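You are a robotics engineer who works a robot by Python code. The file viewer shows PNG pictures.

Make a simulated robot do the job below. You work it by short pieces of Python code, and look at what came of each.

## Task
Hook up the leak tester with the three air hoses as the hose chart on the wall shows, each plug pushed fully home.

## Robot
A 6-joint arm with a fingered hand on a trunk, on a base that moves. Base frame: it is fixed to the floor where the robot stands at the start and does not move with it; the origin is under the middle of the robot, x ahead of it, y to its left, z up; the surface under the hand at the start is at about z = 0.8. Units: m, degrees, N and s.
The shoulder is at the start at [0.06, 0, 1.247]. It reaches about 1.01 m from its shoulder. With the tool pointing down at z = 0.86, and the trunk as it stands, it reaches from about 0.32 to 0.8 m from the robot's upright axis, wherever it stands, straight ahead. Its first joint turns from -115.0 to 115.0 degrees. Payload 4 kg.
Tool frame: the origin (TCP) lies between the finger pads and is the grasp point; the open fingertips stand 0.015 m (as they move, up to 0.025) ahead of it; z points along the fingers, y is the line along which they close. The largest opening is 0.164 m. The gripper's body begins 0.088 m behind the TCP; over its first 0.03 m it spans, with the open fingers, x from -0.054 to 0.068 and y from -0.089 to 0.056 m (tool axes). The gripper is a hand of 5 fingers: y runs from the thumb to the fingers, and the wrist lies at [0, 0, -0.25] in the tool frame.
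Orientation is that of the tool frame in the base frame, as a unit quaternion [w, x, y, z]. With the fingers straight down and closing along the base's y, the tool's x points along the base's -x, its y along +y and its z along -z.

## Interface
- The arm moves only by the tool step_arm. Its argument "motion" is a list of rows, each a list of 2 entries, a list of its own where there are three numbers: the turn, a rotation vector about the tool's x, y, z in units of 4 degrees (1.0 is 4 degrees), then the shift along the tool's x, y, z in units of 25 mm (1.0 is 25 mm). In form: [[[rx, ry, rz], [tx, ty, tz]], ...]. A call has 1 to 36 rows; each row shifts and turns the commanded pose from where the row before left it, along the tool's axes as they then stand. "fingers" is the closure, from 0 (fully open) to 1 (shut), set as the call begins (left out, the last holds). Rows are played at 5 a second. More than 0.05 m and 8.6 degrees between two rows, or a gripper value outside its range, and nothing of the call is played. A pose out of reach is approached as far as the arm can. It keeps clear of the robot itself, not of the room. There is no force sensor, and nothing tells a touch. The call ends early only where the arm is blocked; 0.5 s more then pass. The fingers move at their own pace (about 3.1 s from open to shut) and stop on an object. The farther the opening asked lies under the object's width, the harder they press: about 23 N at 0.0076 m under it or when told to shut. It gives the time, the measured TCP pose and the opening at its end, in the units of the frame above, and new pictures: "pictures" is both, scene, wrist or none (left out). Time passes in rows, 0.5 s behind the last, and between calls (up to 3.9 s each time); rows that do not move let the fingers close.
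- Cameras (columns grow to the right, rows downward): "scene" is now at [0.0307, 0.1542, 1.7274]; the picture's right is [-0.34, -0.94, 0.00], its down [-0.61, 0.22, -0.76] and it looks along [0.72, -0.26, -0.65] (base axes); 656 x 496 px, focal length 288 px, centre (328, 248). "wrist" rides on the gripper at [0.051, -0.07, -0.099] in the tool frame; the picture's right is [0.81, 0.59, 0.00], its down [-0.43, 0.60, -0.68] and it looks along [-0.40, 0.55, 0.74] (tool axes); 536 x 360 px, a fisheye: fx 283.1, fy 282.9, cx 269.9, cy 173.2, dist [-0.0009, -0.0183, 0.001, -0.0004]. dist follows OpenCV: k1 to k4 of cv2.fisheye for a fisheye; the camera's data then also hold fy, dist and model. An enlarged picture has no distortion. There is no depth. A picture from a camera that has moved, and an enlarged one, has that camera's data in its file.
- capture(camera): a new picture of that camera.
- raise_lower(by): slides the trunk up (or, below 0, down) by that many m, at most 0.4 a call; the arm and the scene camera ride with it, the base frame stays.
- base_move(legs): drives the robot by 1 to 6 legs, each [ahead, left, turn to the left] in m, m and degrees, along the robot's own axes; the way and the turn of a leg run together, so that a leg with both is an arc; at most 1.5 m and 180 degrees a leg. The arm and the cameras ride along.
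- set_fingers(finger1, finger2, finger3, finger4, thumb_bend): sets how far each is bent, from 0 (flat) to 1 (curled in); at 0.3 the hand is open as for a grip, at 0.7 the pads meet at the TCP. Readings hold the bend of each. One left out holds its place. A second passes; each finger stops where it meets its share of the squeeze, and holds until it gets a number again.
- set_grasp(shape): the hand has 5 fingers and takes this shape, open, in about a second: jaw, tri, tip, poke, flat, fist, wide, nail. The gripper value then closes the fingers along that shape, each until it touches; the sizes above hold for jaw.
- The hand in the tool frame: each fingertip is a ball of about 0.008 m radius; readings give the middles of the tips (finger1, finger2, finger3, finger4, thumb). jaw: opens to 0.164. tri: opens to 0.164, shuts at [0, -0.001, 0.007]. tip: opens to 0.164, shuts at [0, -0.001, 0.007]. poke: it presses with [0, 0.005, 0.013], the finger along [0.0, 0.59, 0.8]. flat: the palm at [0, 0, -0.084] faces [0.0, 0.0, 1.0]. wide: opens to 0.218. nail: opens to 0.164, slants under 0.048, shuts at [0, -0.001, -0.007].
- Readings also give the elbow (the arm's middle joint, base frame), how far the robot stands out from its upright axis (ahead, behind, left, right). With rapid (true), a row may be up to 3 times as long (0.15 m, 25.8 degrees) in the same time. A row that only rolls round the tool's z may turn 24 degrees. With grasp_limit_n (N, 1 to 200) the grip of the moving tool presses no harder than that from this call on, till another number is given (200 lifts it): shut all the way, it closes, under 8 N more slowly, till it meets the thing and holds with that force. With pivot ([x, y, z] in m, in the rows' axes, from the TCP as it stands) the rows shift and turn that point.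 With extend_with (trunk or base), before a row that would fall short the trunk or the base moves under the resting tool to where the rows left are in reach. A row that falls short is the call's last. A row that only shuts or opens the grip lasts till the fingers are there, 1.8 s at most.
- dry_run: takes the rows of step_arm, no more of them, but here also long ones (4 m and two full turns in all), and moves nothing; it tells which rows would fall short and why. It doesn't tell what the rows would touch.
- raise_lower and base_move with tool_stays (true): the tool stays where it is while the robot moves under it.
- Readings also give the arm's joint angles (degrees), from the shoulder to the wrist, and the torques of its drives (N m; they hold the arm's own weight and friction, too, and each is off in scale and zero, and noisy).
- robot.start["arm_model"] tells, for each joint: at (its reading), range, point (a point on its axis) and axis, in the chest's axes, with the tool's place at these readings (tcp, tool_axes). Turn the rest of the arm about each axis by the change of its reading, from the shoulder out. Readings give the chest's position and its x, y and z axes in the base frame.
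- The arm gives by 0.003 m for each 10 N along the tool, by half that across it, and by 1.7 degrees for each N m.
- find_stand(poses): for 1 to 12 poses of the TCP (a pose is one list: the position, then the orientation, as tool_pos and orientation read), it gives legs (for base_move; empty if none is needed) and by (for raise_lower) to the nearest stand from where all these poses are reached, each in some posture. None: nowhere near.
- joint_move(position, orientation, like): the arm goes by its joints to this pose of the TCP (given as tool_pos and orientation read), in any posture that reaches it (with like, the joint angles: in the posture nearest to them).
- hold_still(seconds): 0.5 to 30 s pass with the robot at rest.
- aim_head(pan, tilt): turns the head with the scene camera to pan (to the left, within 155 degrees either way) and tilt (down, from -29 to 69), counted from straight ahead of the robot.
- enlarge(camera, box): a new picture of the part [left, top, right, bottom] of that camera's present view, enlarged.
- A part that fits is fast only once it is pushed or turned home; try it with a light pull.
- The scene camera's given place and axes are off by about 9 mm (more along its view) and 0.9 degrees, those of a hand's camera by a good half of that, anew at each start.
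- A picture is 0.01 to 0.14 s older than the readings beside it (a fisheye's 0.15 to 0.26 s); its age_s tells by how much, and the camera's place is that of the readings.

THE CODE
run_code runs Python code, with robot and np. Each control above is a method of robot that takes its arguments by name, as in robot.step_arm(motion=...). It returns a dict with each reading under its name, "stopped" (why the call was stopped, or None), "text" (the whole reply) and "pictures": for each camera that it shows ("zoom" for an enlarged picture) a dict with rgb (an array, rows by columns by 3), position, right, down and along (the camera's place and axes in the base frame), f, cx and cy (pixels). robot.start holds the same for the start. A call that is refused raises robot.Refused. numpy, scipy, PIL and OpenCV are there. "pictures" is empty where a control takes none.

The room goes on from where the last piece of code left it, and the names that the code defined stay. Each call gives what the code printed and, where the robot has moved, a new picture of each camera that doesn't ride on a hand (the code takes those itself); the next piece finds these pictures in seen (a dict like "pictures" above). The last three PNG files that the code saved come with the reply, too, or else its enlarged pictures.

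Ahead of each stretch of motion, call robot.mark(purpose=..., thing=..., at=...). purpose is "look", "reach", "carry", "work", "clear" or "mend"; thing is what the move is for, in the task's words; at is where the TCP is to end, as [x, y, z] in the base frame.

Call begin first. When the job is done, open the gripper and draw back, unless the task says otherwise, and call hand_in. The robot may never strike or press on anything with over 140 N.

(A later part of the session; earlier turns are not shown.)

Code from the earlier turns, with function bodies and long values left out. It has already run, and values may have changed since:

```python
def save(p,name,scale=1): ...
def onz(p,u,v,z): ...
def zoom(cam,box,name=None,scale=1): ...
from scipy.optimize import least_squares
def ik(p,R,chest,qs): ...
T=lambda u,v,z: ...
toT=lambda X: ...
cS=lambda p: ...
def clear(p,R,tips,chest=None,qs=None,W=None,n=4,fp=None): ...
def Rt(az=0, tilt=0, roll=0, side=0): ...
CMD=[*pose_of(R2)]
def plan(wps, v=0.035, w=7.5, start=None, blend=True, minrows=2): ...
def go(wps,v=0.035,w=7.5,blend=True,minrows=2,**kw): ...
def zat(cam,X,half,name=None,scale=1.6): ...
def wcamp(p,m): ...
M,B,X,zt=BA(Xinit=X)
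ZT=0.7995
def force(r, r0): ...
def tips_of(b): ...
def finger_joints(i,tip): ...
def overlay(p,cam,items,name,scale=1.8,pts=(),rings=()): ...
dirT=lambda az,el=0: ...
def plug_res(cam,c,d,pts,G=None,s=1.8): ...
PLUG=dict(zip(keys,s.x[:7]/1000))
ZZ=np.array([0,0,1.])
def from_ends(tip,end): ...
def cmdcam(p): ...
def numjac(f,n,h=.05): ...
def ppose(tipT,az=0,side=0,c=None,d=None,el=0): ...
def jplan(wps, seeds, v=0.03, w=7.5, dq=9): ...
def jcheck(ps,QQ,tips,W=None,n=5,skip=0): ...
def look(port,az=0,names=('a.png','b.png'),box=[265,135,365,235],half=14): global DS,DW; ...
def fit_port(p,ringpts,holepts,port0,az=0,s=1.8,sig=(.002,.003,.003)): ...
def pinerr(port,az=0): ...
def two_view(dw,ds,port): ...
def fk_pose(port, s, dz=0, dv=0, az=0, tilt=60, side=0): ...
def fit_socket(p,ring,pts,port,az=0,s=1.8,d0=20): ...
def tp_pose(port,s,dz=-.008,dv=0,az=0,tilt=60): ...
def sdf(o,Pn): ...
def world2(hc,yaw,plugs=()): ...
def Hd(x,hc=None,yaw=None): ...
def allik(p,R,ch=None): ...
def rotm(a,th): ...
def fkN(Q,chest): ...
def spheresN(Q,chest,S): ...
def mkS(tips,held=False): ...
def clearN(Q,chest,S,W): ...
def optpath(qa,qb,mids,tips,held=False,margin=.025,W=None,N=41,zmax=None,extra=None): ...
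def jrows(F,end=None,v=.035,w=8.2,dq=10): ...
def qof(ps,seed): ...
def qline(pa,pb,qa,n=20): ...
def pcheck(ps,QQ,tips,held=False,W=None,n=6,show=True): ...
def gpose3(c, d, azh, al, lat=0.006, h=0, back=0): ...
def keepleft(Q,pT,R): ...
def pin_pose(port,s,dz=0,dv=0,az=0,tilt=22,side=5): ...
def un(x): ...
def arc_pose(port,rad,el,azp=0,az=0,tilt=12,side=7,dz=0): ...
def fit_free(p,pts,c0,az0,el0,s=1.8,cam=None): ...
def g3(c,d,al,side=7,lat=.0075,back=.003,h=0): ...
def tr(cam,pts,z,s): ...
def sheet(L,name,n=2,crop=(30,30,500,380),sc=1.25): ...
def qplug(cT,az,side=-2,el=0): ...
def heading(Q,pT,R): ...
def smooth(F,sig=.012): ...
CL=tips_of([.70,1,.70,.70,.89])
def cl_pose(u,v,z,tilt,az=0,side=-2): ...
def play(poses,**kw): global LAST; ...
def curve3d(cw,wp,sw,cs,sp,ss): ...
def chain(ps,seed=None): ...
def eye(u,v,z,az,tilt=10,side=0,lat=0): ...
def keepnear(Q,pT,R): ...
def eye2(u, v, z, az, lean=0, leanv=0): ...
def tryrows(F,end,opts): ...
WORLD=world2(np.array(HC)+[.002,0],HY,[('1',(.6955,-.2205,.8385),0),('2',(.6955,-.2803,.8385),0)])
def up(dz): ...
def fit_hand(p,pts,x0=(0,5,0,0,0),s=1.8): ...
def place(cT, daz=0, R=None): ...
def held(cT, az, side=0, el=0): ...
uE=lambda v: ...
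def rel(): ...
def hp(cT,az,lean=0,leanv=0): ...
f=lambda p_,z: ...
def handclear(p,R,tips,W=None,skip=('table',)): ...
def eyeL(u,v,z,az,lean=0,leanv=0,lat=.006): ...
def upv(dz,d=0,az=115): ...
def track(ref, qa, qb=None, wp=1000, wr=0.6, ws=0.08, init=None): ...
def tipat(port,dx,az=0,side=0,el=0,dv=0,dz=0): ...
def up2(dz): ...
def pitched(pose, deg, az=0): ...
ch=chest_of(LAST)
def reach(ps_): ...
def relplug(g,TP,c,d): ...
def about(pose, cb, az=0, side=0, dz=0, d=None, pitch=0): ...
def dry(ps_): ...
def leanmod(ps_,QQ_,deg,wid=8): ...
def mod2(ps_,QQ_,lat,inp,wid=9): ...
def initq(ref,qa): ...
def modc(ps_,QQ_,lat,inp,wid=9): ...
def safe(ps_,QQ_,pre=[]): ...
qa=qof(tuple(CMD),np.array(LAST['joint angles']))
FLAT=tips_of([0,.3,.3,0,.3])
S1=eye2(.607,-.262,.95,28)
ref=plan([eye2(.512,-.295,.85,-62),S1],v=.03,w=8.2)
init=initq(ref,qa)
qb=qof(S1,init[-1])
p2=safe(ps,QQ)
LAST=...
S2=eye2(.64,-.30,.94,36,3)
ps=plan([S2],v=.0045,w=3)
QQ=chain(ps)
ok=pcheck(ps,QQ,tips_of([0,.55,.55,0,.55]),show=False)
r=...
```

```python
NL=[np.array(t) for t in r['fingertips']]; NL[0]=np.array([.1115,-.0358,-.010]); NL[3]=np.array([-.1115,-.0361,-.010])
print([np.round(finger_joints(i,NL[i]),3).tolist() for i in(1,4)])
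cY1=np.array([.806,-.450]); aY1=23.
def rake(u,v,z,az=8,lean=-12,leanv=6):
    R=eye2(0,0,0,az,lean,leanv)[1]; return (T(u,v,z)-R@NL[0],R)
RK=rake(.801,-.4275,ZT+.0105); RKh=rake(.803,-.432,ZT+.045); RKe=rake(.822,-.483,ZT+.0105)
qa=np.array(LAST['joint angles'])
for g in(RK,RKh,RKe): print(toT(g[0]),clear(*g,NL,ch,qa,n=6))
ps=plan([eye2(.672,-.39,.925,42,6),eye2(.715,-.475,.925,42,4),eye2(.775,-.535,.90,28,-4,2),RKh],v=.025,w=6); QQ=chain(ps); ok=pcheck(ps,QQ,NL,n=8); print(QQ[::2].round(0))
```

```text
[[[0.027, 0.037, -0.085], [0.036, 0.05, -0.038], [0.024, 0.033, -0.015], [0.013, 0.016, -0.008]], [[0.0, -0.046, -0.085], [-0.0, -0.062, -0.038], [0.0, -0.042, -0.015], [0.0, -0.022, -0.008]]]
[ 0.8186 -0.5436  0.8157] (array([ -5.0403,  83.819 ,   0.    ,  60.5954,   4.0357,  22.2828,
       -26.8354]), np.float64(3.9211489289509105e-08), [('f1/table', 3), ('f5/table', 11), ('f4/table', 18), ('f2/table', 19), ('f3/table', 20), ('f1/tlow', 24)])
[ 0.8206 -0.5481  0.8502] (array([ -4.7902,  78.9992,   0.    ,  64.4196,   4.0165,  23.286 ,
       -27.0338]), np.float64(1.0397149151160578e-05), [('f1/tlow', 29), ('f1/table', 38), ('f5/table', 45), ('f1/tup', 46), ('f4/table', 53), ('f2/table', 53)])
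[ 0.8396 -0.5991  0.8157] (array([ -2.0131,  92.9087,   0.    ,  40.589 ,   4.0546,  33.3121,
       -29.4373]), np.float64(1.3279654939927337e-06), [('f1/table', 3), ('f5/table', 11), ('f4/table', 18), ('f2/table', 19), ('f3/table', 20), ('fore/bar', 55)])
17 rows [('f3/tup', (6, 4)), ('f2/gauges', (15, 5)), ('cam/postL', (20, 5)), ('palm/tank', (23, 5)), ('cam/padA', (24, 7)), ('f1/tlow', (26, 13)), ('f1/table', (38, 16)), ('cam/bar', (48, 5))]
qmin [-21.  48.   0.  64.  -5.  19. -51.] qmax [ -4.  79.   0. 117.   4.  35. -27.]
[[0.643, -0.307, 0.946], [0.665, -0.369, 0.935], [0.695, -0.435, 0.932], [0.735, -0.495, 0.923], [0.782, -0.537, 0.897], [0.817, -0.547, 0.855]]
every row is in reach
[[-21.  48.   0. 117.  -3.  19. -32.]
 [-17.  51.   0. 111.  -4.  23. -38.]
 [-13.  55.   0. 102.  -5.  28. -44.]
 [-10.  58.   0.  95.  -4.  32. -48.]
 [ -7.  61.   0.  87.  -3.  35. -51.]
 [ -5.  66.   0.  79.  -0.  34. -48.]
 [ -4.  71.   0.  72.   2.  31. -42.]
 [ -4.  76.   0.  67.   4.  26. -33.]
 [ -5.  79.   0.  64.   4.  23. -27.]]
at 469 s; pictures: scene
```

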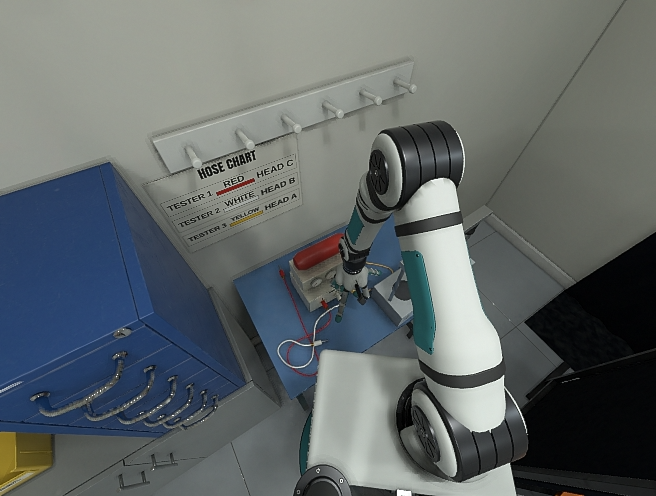

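```python
ps=plan([eye2(.662,-.39,.925,40,6),eye2(.712,-.48,.925,40,4),eye2(.775,-.535,.90,28,-4,2),RKh],v=.025,w=6); QQ=chain(ps); ok=pcheck(ps,QQ,NL,n=8,show=False)
if ok and clearN(QQ,ch,mkS(NL),WORLD)[0].min()>.011:
    r=play(ps); print(r['bend'],r['fingertips'])
    PW=robot.capture(camera='wrist')['pictures']['wrist']; save(PW,'w.png',2)
    DS=zat('scene',T(.76,-.48,.81),40,'s.png',1.6)
```

```text
17 rows [('f2/tup', (10, 7)), ('cam/postL', (14, 5)), ('f2/gauges', (20, 5)), ('cam/padA', (21, 7)), ('f1/tlow', (26, 13)), ('f2/tank', (28, 7)), ('f1/table', (38, 16)), ('cam/bar', (46, 5))]
qmin [-21.  48.   0.  64.  -5.  18. -50.] qmax [ -4.  79.   0. 117.   4.  35. -27.]
every row is in reach
at 469 s; pictures: scene
```

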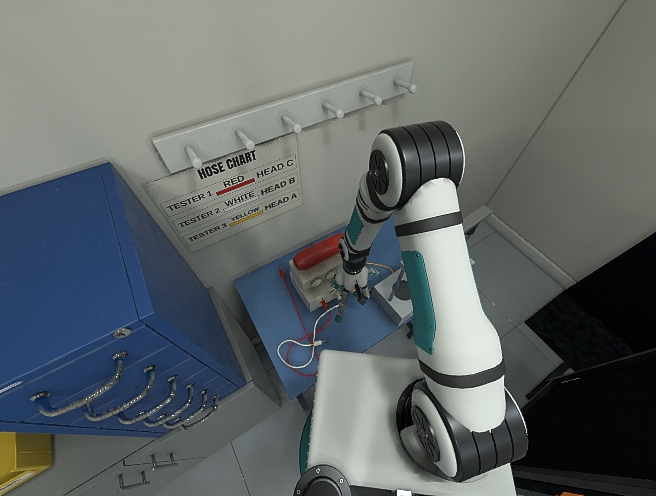

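```python
ps=plan([eye2(.667,-.39,.942,40,6),eye2(.712,-.48,.938,40,4),eye2(.775,-.537,.905,28,-4,2),RKh],v=.025,w=6); QQ=chain(ps); ok=pcheck(ps,QQ,NL,n=8,show=False)
if ok and clearN(QQ,ch,mkS(NL),WORLD)[0].min()>.011:
    r=play(ps); print(r['bend'],r['fingertips'])
    PW=robot.capture(camera='wrist')['pictures']['wrist']; save(PW,'w.png',2)
    DS=zat('scene',T(.76,-.48,.81),40,'s.png',1.6)
```

```text
17 rows [('f2/tup', (15, 6)), ('cam/postL', (17, 5)), ('cam/padA', (19, 7)), ('f2/gauges', (27, 5)), ('f2/tank', (27, 7)), ('f1/tlow', (27, 14)), ('cam/bar', (33, 5)), ('f1/table', (38, 16))]
qmin [-21.  48.   0.  64.  -5.  19. -50.] qmax [ -4.  79.   0. 117.   4.  36. -27.]
every row is in reach
t 472.9 stop None T [ 0.8206 -0.5497  0.853 ] err(mm,T) [-0.  -1.6  2.8] rot [-0.2 -0.2 -0.1] w 0.0272 q [-4.8, 78.2, 0.0, 65.5, 3.7, 22.6, -26.7] tau [0.98, -28.98, 1.96, -7.96, 0.25, -0.2, -0.29]
[0.0, 0.7, 0.7, 0.0, 0.57] [[0.1114, -0.0364, -0.0096], [0.0126, 0.0173, -0.0064], [-0.0121, 0.0169, -0.0066], [-0.1111, -0.0364, -0.0094], [0.0003, -0.0216, -0.0078]]
at 473 s; pictures: scene, w.png, s.png
```

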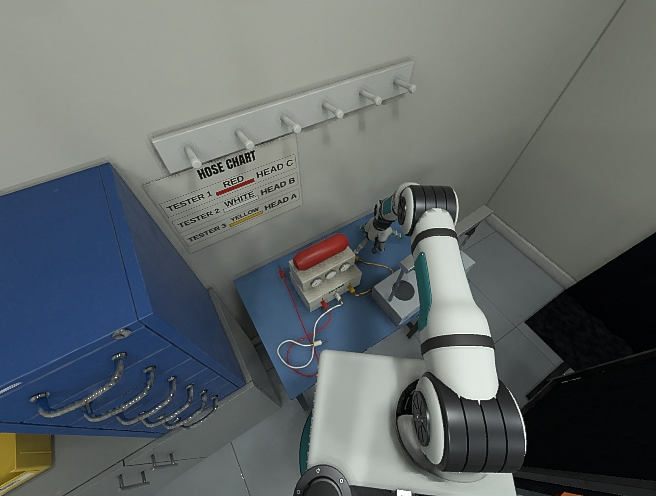

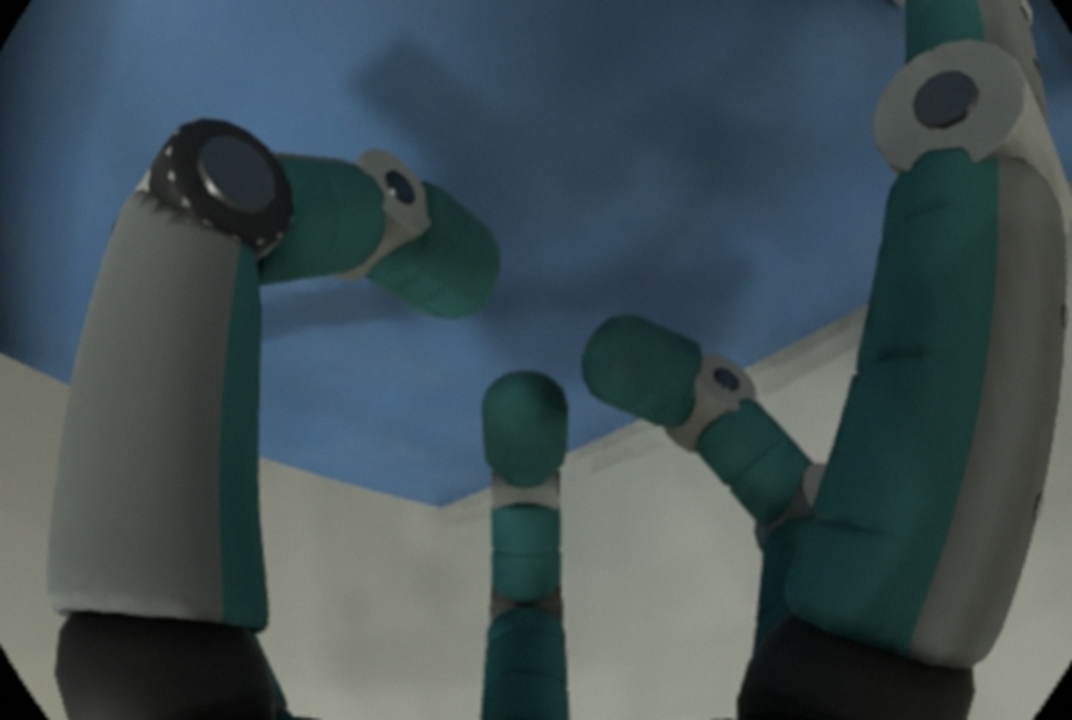

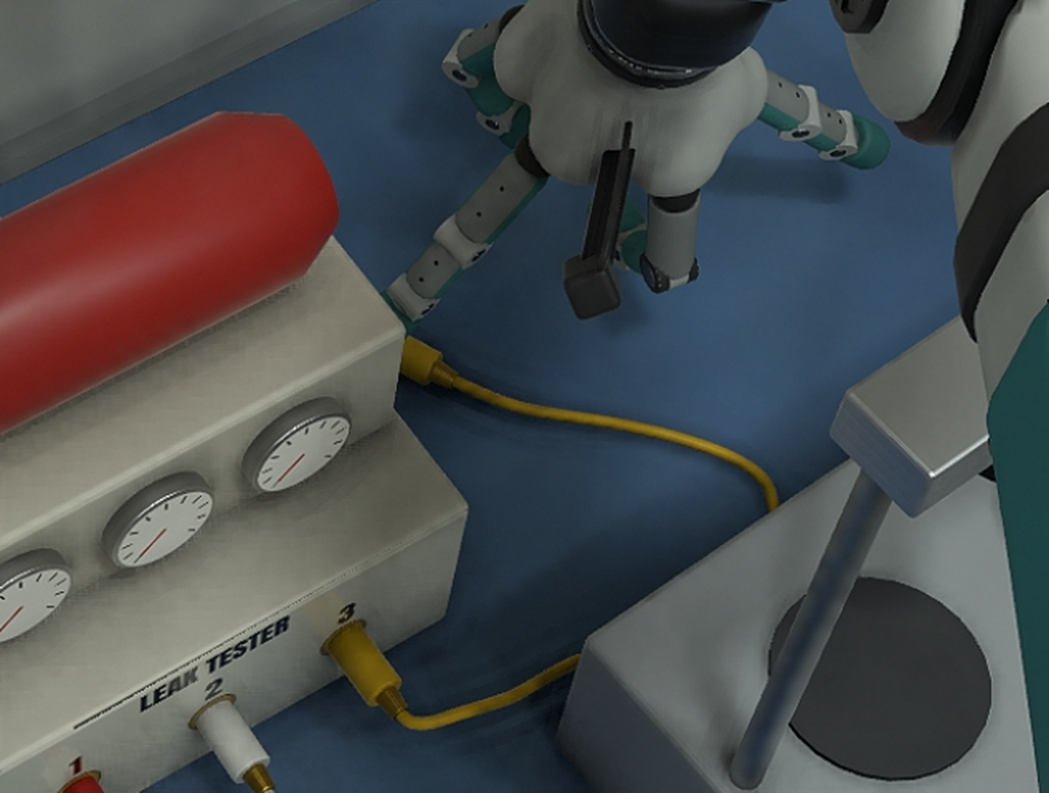

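```python
RK=rake(.801,-.4255,ZT+.009); RKe=rake(.822,-.483,ZT+.009)
ps=plan([rake(.801,-.4255,ZT+.02),RK],v=.012,blend=False)+plan([RKe],v=.011,start=RK); QQ=chain(ps); ok=pcheck(ps,QQ,NL,show=False)
if ok:
    robot.mark(purpose='mend',thing='yellow hose, free plug: rake it clear of the tester',at=RKe[0].tolist())
    r=play(ps); print(r['bend'],r['fingertips'])
    DS=zat('scene',T(.79,-.50,.81),30,'s.png',1.6)
    PW=robot.capture(camera='wrist')['pictures']['wrist']; save(PW,'w.png',2)
```

```text
13 rows [('f1/table', (2, 12)), ('f1/tlow', (22, 4)), ('f1/tup', (47, 0)), ('fore/bar', (55, 12)), ('fore/padA', (63, 12)), ('cam/tank', (68, 0))]
qmin [ -5.  79.   0.  41.   4.  22. -29.] qmax [ -2.  93.   0.  65.   4.  33. -26.]
every row is in reach
t 475.7 stop None T [ 0.8393 -0.6009  0.8166] err(mm,T) [-0.4 -1.9  2.4] rot [-0.2 -0.2  0. ] w 0.0272 q [-2.0, 92.3, 0.0, 41.5, 3.9, 32.6, -29.4] tau [0.88, -29.62, 1.96, -8.96, 0.08, -0.19, -0.2]
[0.0, 0.7, 0.7, 0.0, 0.57] [[0.1128, -0.0375, -0.0106], [0.0126, 0.0173, -0.0064], [-0.0121, 0.0169, -0.0066], [-0.1111, -0.0364, -0.0094], [0.0003, -0.0216, -0.0078]]
at 476 s; pictures: scene, s.png, w.png
```

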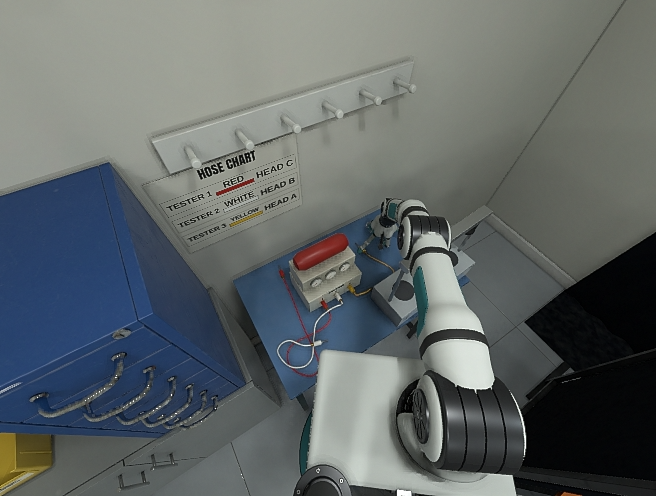

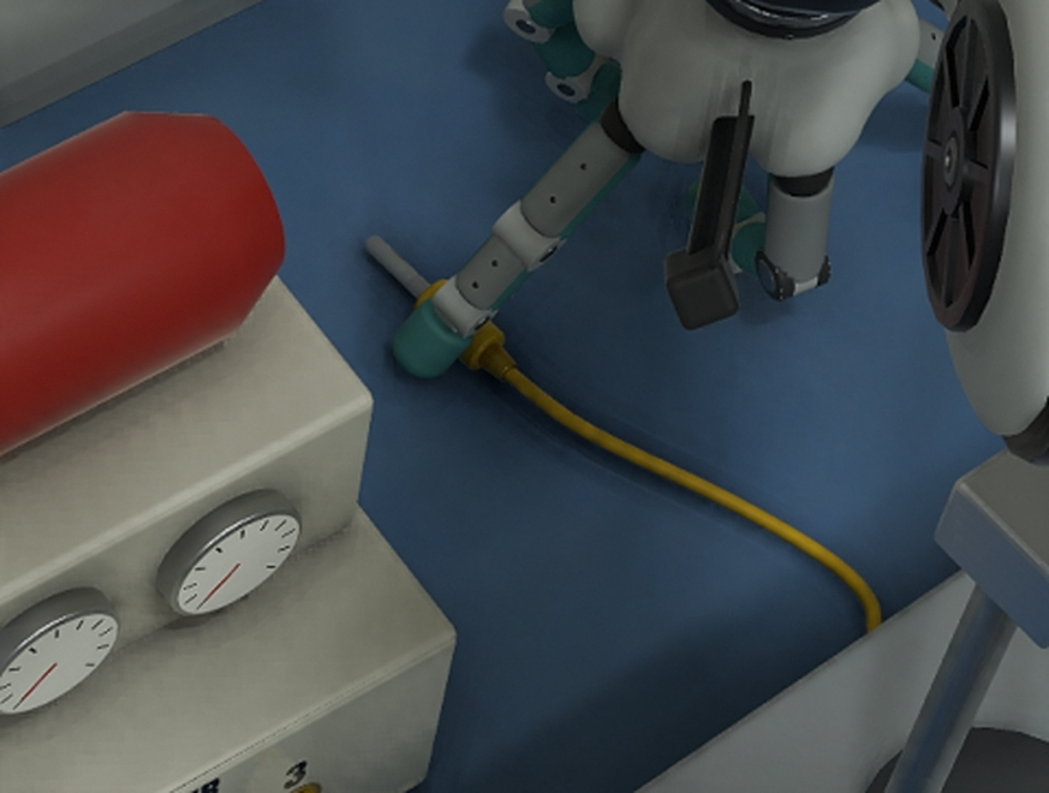

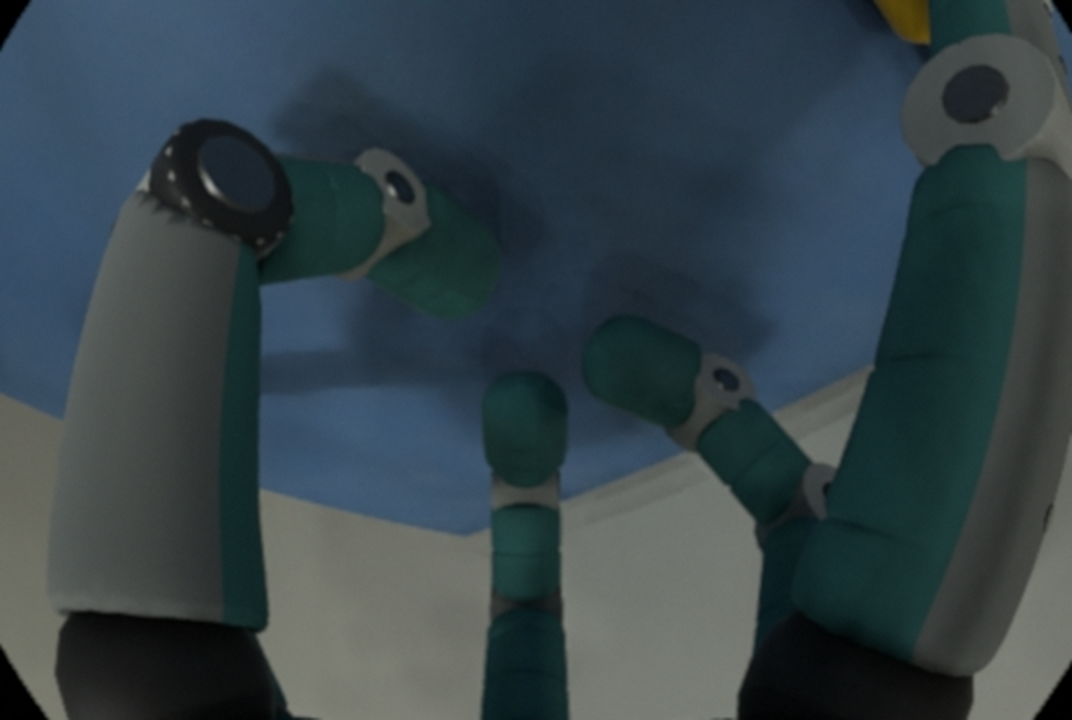

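```python
cs=cS(DS); cY1,aY1=from_ends(toT(onz(cs,*((np.array((368,238))+.5)/1.6-.5),ZT+.0078)),toT(onz(cs,*((np.array((510,374))+.5)/1.6-.5),ZT+.0078))); print(cY1,aY1)
cY1=cY1+[0,.002]
def nailp(c,az,h,flip=0,tilt=0,side=0):
    # h: height of the TCP over the table; pinch middle (tool y=-.002) over c
    R=Rt(az=az,roll=180*flip,tilt=tilt,side=side); return (T(c[0],c[1],ZT+h)-R@np.array([0,-.002,0]),R)
hov=nailp(cY1,aY1,.024)
a1=(CMD[0]+T(-.003,.006,.022),CMD[1])
ps=plan([a1,eye2(.832,-.55,ZT+.045,62,-5,3),hov],v=.02,w=8.2); QQ=chain(ps); ok=pcheck(ps,QQ,NL,show=False); print(QQ[-1].round(0),clear(*nailp(cY1,aY1,0),NL,ch,QQ[-1],n=8))
if ok:
    robot.mark(purpose='reach',thing='yellow hose, free plug',at=nailp(cY1,aY1,0)[0].tolist())
    r=play(ps); print(r['bend'],r['fingertips'])
    D1=zoom('wrist',[190,60,370,240]); overlay(D1,cmdcam(D1),[(T(*cY1,ZT+PLUG['br']),dirT(aY1))],'a.png')
    DS=zat('scene',T(.79,-.50,.81),30,'s.png',1.6)
```

```text
[ 0.8259 -0.4996] 7.021110905310413
17 rows [('f1/table', (7, 0)), ('f3/tlow', (38, 16)), ('f4/wall', (40, 16)), ('f3/tup', (46, 16)), ('palm/tank', (48, 16)), ('fore/bar', (60, 0))]
qmin [ -10.   85.    0.   43.   -0.   31. -125.] qmax [ -2.  91.   0.  51.   4.  43. -29.]
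every row is in reach
[ -10.   88.    0.   49.   -0.   43. -125.] (array([  -9.4345,   92.55  ,    0.    ,   43.0412,    0.046 ,   44.368 ,
       -125.3107]), np.float64(1.0671568951771794e-05), [('f5/table', -1), ('f3/table', 0), ('f2/table', 0), ('f1/table', 3), ('f4/table', 3), ('f3/tlow', 38), ('f4/wall', 40), ('palm/tlow', 45)])
t 479.9 stop None T [ 0.8255 -0.4973  0.8249] err(mm,T) [-0.2 -1.6  1.4] rot [-0.3 -0.1 -0.1] w 0.0272 q [-9.5, 87.3, 0.0, 49.5, -0.3, 42.8, -125.1] tau [1.43, -28.85, 2.11, -9.07, 0.14, 0.22, -0.24]
[0.0, 0.7, 0.7, 0.0, 0.57] [[0.1128, -0.0375, -0.0106], [0.0126, 0.0173, -0.0064], [-0.0121, 0.0169, -0.0066], [-0.1111, -0.0364, -0.0094], [0.0003, -0.0216, -0.0078]]
at 480 s; pictures: scene, a.png, s.png
```

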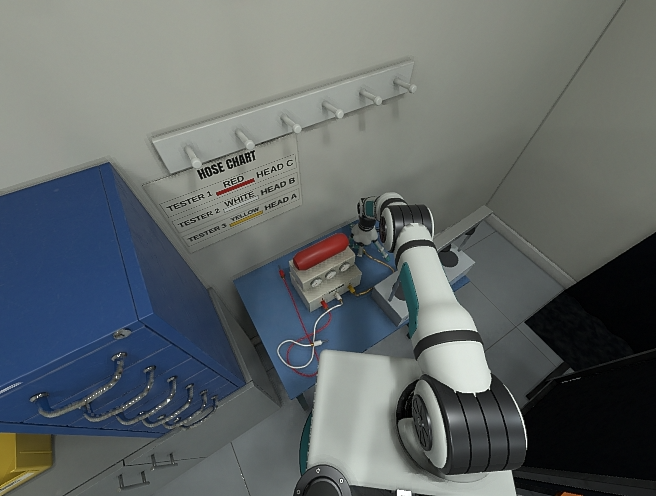

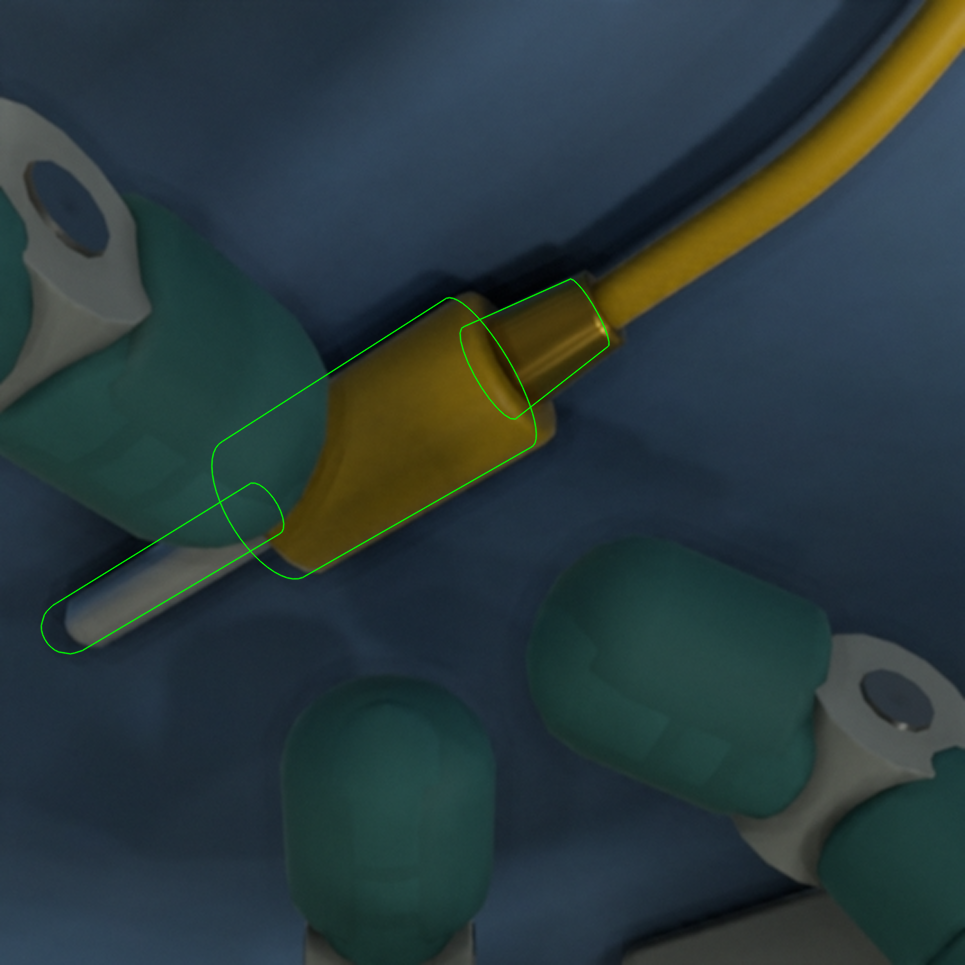

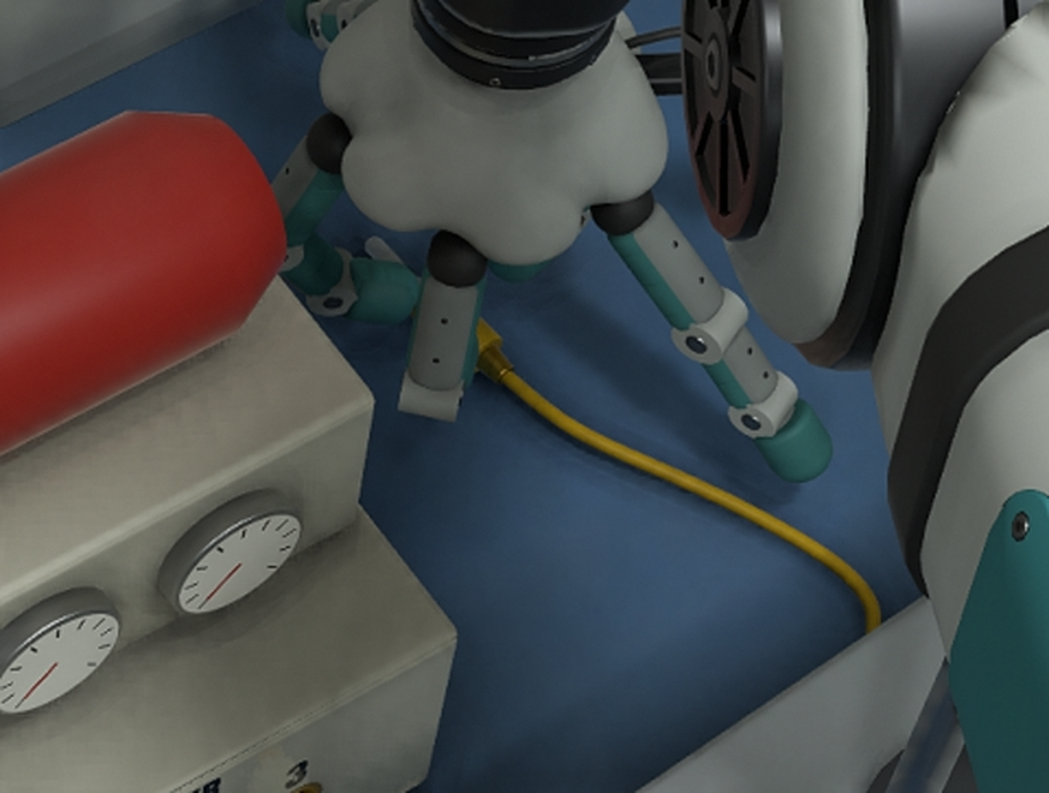

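```python
cY1=cY1-toT(dirT(aY1))[:2]*.002
r0=r
g=nailp(cY1,aY1,-.0015)
r=go([nailp(cY1,aY1,.006),g],v=.008,blend=False); print(force(r,r0),r['fingertips'])
r=play([g],fingers=1.0,grasp_limit_n=5); print(force(r,r0),r['fingertips'],r['gripper_width'])
D1=zoom('wrist',[190,60,370,240],'a.png',1.8)
```

```text
t 481.1 stop None T [ 0.8241 -0.4972  0.8003] err(mm,T) [ 0.4 -1.3  2.3] rot [-0.3  0.  -0.2] w 0.0273 q [-9.3, 91.7, 0.0, 44.7, -0.2, 43.3, -125.2] tau [1.61, -26.24, 2.08, -8.11, 0.09, -0.08, -0.31]
[ 0.9 -0.8 -5. ] [[0.1128, -0.0375, -0.0106], [0.0128, 0.0171, -0.0079], [-0.0118, 0.0176, -0.0079], [-0.1111, -0.0364, -0.0094], [0.0003, -0.0216, -0.0078]]
t 481.8 stop None T [ 0.8242 -0.4973  0.8006] err(mm,T) [ 0.5 -1.4  2.6] rot [-0.3 -0.1 -0.2] w 0.0157 q [-9.3, 91.7, 0.0, 44.6, -0.2, 43.3, -125.2] tau [1.34, -26.19, 2.0, -7.16, 0.02, -0.13, -0.24]
[ 0.9 -0.7 -6. ] [[0.1128, -0.0375, -0.0106], [0.0089, 0.0127, -0.007], [-0.0095, 0.0137, -0.0069], [-0.1111, -0.0364, -0.0094], [0.0004, -0.0164, -0.0073]] 0.0157
at 482 s; pictures: scene, a.png
```

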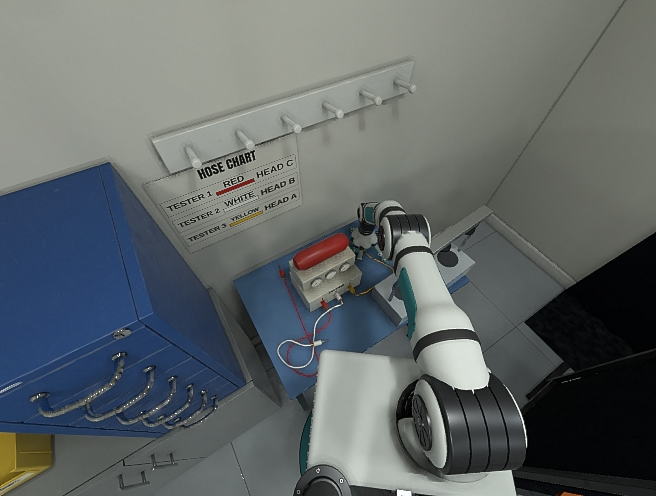

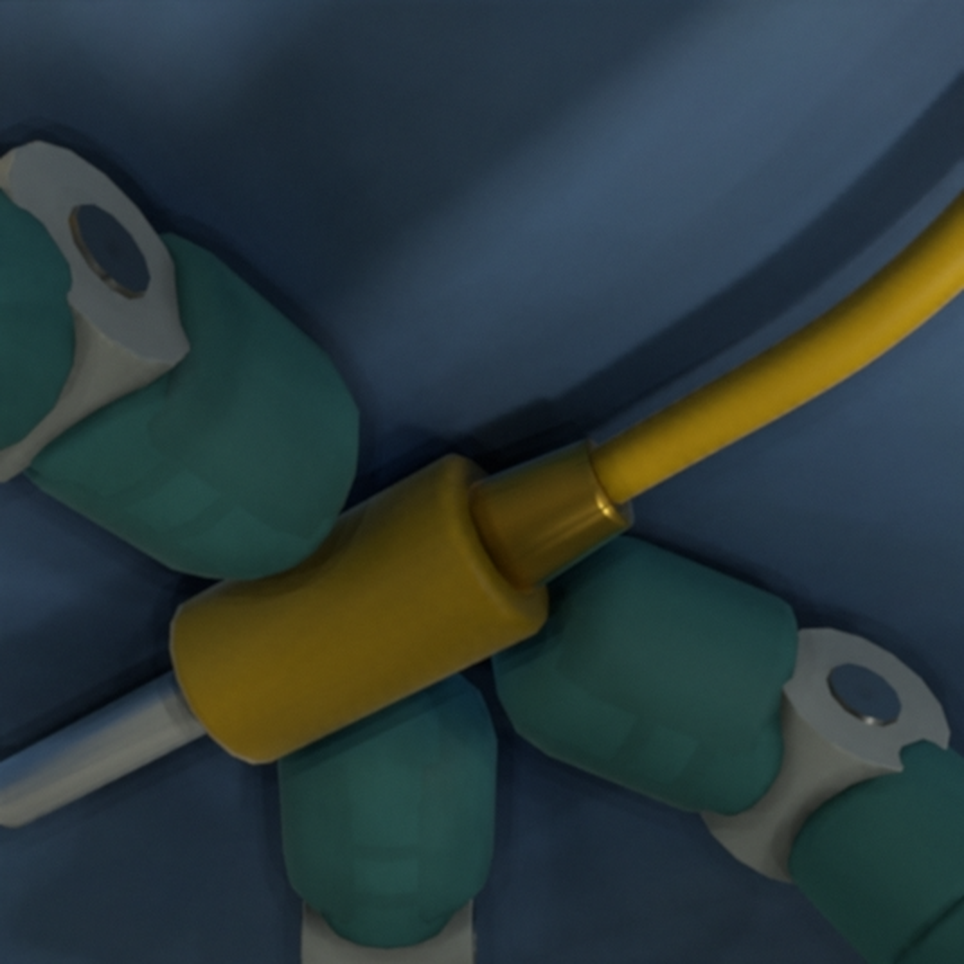

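```python
def fit_tool(p,pts,c0,d0,s=1.8):
    cam=wcamp(p,M['wrist']); d0=np.array(d0,float); d0/=np.linalg.norm(d0); a=np.cross(ZZ,d0); a/=np.linalg.norm(a); b=np.cross(d0,a)
    def un(x):
        d=d0+a*np.radians(x[3])+b*np.radians(x[4]); return np.array(c0)+x[:3]/1000,d/np.linalg.norm(d)
    f=lambda x: np.array(plug_res(cam,*un(x),pts,s=s))
    sol=least_squares(f,np.zeros(5),loss='soft_l1',jac=numjac(f,5)); J=sol.jac; c,d=un(sol.x)
    print('c mm',(c*1000).round(1),'d',d.round(3),'sd',np.sqrt(np.diag(np.linalg.inv(J.T@J))).round(1),'maxres',np.abs(sol.fun).max().round(1)); return c,d,cam
pts=dict(bar=[(455,454),(420,470),(350,510),(205,590),(174,618),(178,675),(215,738),(262,763),(350,724),(450,675),(530,636),(548,605)],pin=[(160,676),(90,712),(20,750),(195,740),(110,780),(30,820)],fer=[(580,442),(530,461),(490,477),(625,530),(580,560),(545,583)])
cN,dN,cam=fit_tool(D1,pts,[0,-.002,-.008],[-1,0,0]); overlay(D1,cam,[(cN,dN)],'a.png')
```

```text
c mm [ 0.3 -3.1 -8.5] d [-0.997 -0.056 -0.044] sd [0.4 0.3 0.5 1.8 2.3] maxres 2.2
at 482 s; pictures: a.png
```

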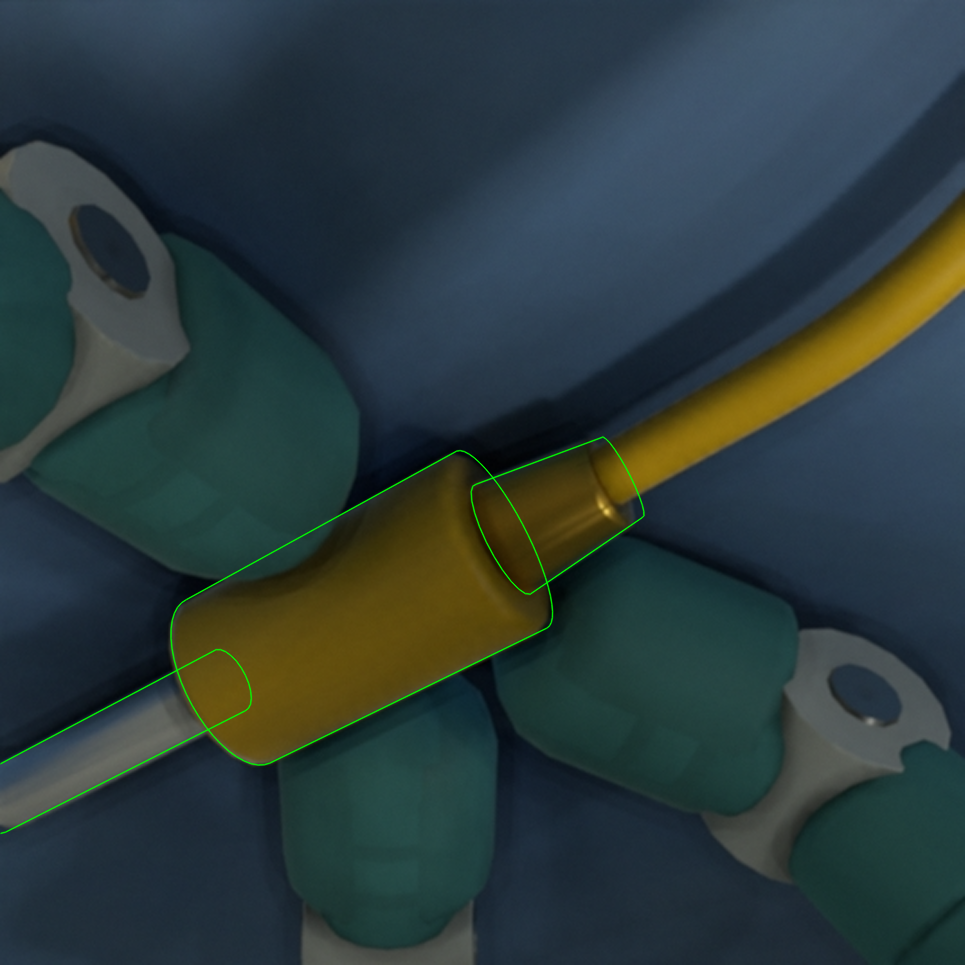

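```python
robot.mark(purpose='carry',thing='yellow hose, free plug: to the front edge by head port A',at=T(.487,-.30,.80).tolist())
r=play([up(0),up(.004),up(.011),up(.018),up(.02)]); print(r['fingertips'],r['gripper_width'])
D1=zoom('wrist',[190,60,370,240]); overlay(D1,wcamp(D1,M['wrist']),[(cN,dN)],'a.png')
```

```text
t 483.3 stop None T [ 0.8235 -0.4987  0.8196] err(mm,T) [-0.2 -2.8  1.6] rot [-0.3 -0.1 -0.2] w 0.0156 q [-9.3, 88.1, 0.0, 48.8, -0.2, 42.7, -125.1] tau [1.15, -28.65, 2.04, -9.08, 0.09, 0.2, -0.24]
[[0.0966, -0.0301, 0.0013], [0.0093, 0.013, -0.008], [-0.007, 0.0122, -0.0085], [-0.0983, -0.0326, 0.0006], [0.0002, -0.0162, -0.0083]] 0.0156
at 483 s; pictures: scene, a.png
```

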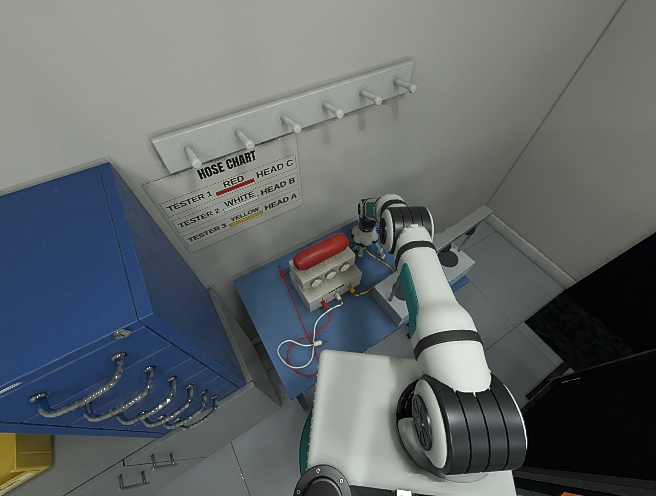

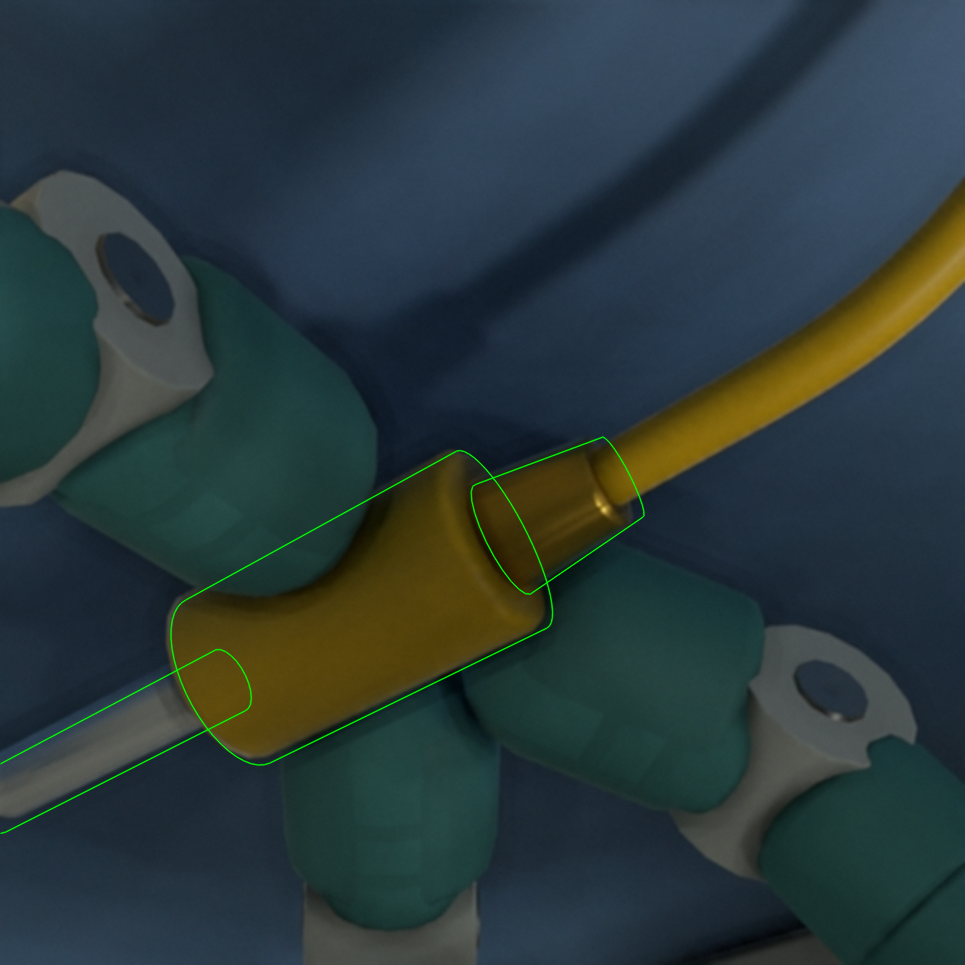

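```python
LAST=robot.hold_still(seconds=.5); print(LAST['time'],LAST['bend'],LAST['fingertips'],LAST['gripper_width'])
D1=zoom('wrist',[190,60,370,240]); overlay(D1,wcamp(D1,M['wrist']),[(cN,dN)],'a.png')
```

```text
483.8 [0.23, 0.72, 0.72, 0.2, 0.6] [[0.0943, -0.0303, 0.0026], [0.0093, 0.013, -0.008], [-0.007, 0.0122, -0.0085], [-0.097, -0.0322, 0.0024], [0.0002, -0.0162, -0.0083]] 0.0156
at 484 s; pictures: scene, a.png
```

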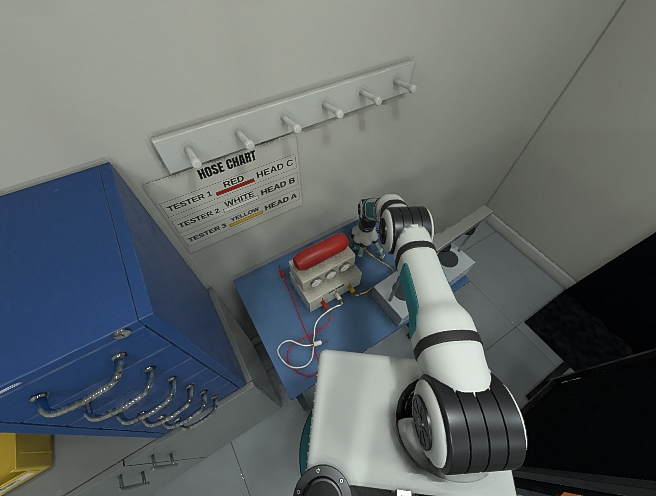

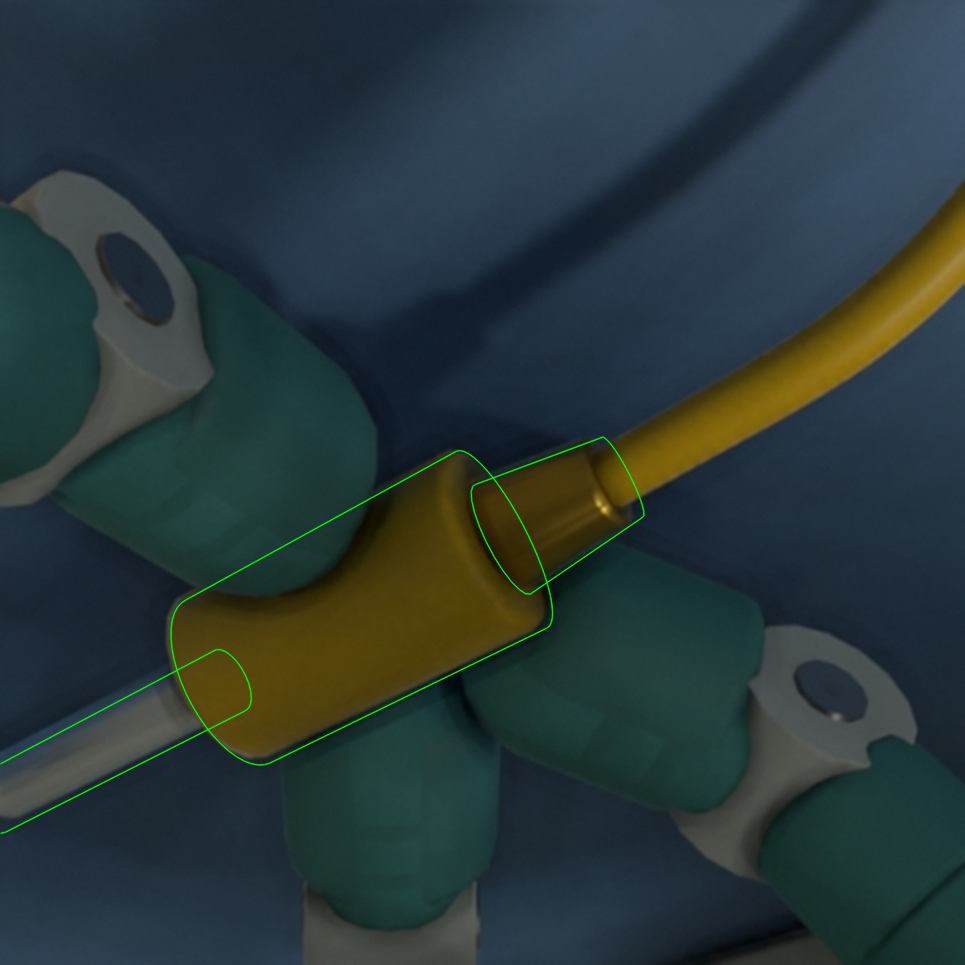

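```python
NH=[np.array(t) for t in LAST['fingertips']]
cH,dH=cN.copy(),dN.copy()
endN=nailp((.492,-.275),-90,.016)
Wp=[eye2(.805,-.535,.865,72,0,0),eye2(.765,-.53,.912,44,2),eye2(.712,-.48,.938,40,4),eye2(.667,-.39,.942,40,6),eye2(.625,-.30,.93,32,2),eye2(.555,-.262,.88,24,0),endN]
ref=plan(Wp,v=.024,w=7)
qa=qof(tuple(CMD),np.array(LAST['joint angles'])); init=initq(ref,qa); qb=qof(endN,init[-1]); print(qb.round(0))
ps,QQ=track(ref,qa,qb,wr=.8,init=init); pcheck(ps,QQ,NH,held=True,n=9); print(QQ[:,4:].round(0).tolist())
p2=safe(ps,QQ)
```

```text
[-18.  68.   0. 128.  -0. -16. -20.]
max pos err mm 0.0 max rot err 0.3
32 rows [('f1/table', (11, 0)), ('f2/tup', (16, 15)), ('cam/postL', (17, 16)), ('cam/padA', (18, 14)), ('f4/head', (24, 24)), ('palm/tank', (29, 16)), ('f2/gauges', (31, 16)), ('cam/bar', (34, 16)), ('f3/tlow', (44, 0))]
qmin [ -23.   48.    0.   49.   -5.  -16. -123.] qmax [ -5.  88.   0. 130.   0.  43. -20.]
[[0.823, -0.498, 0.821], [0.815, -0.515, 0.844], [0.805, -0.533, 0.87], [0.778, -0.532, 0.904], [0.738, -0.504, 0.932], [0.697, -0.449, 0.946], [0.666, -0.386, 0.948], [0.636, -0.322, 0.94], [0.59, -0.281, 0.912], [0.54, -0.265, 0.869], [0.499, -0.274, 0.821]]
every row is in reach
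[[-0.0, 43.0, -123.0], [-0.0, 43.0, -119.0], [0.0, 43.0, -113.0], [0.0, 43.0, -106.0], [0.0, 43.0, -100.0], [0.0, 43.0, -94.0], [-0.0, 43.0, -87.0], [-0.0, 43.0, -81.0], [-1.0, 42.0, -74.0], [-1.0, 42.0, -67.0], [-1.0, 41.0, -60.0], [-2.0, 40.0, -56.0], [-3.0, 38.0, -54.0], [-3.0, 36.0, -52.0], [-4.0, 34.0, -50.0], [-4.0, 33.0, -48.0], [-5.0, 31.0, -46.0], [-5.0, 29.0, -44.0], [-5.0, 27.0, -41.0], [-4.0, 24.0, -38.0], [-4.0, 20.0, -35.0], [-3.0, 17.0, -32.0], [-2.0, 13.0, -29.0], [-2.0, 9.0, -26.0], [-2.0, 5.0, -24.0], [-1.0, 0.0, -22.0], [-0.0, -4.0, -20.0], [0.0, -7.0, -20.0], [0.0, -11.0, -20.0], [0.0, -13.0, -20.0], [0.0, -15.0, -20.0], [-0.0, -16.0, -20.0]]
crossing (0, [0, 0.25, 0.5, 0.75])
at 484 s; pictures: scene
```

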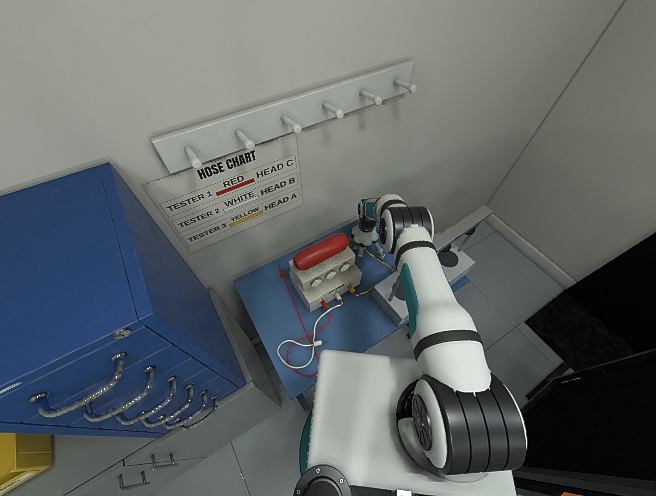

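```python
r=play(p2); print(r['bend'],r['fingertips'],r['gripper_width'])
D1=zoom('wrist',[190,60,370,240]); overlay(D1,wcamp(D1,M['wrist']),[(cN,dN)],'a.png')
PW=robot.capture(camera='wrist')['pictures']['wrist']; save(PW,'w.png',2)
DS=zat('scene',T(.58,-.30,.82),60,'s.png',1.6)
```

```text
t 490.5 stop None T [ 0.4945 -0.2756  0.8151] err(mm,T) [ 0.5 -0.6 -0.4] rot [-0.3  0.  -0.2] w 0.0154 q [-17.6, 67.6, 0.0, 128.4, 0.7, -16.1, -20.7] tau [0.78, -19.05, 2.02, 1.48, 0.16, 0.17, -0.23]
[0.23, 0.72, 0.72, 0.2, 0.6] [[0.0943, -0.0303, 0.0026], [0.0093, 0.013, -0.008], [-0.007, 0.0122, -0.0085], [-0.097, -0.0322, 0.0024], [0.0002, -0.0162, -0.0083]] 0.0154
at 491 s; pictures: scene, a.png, w.png, s.png
```

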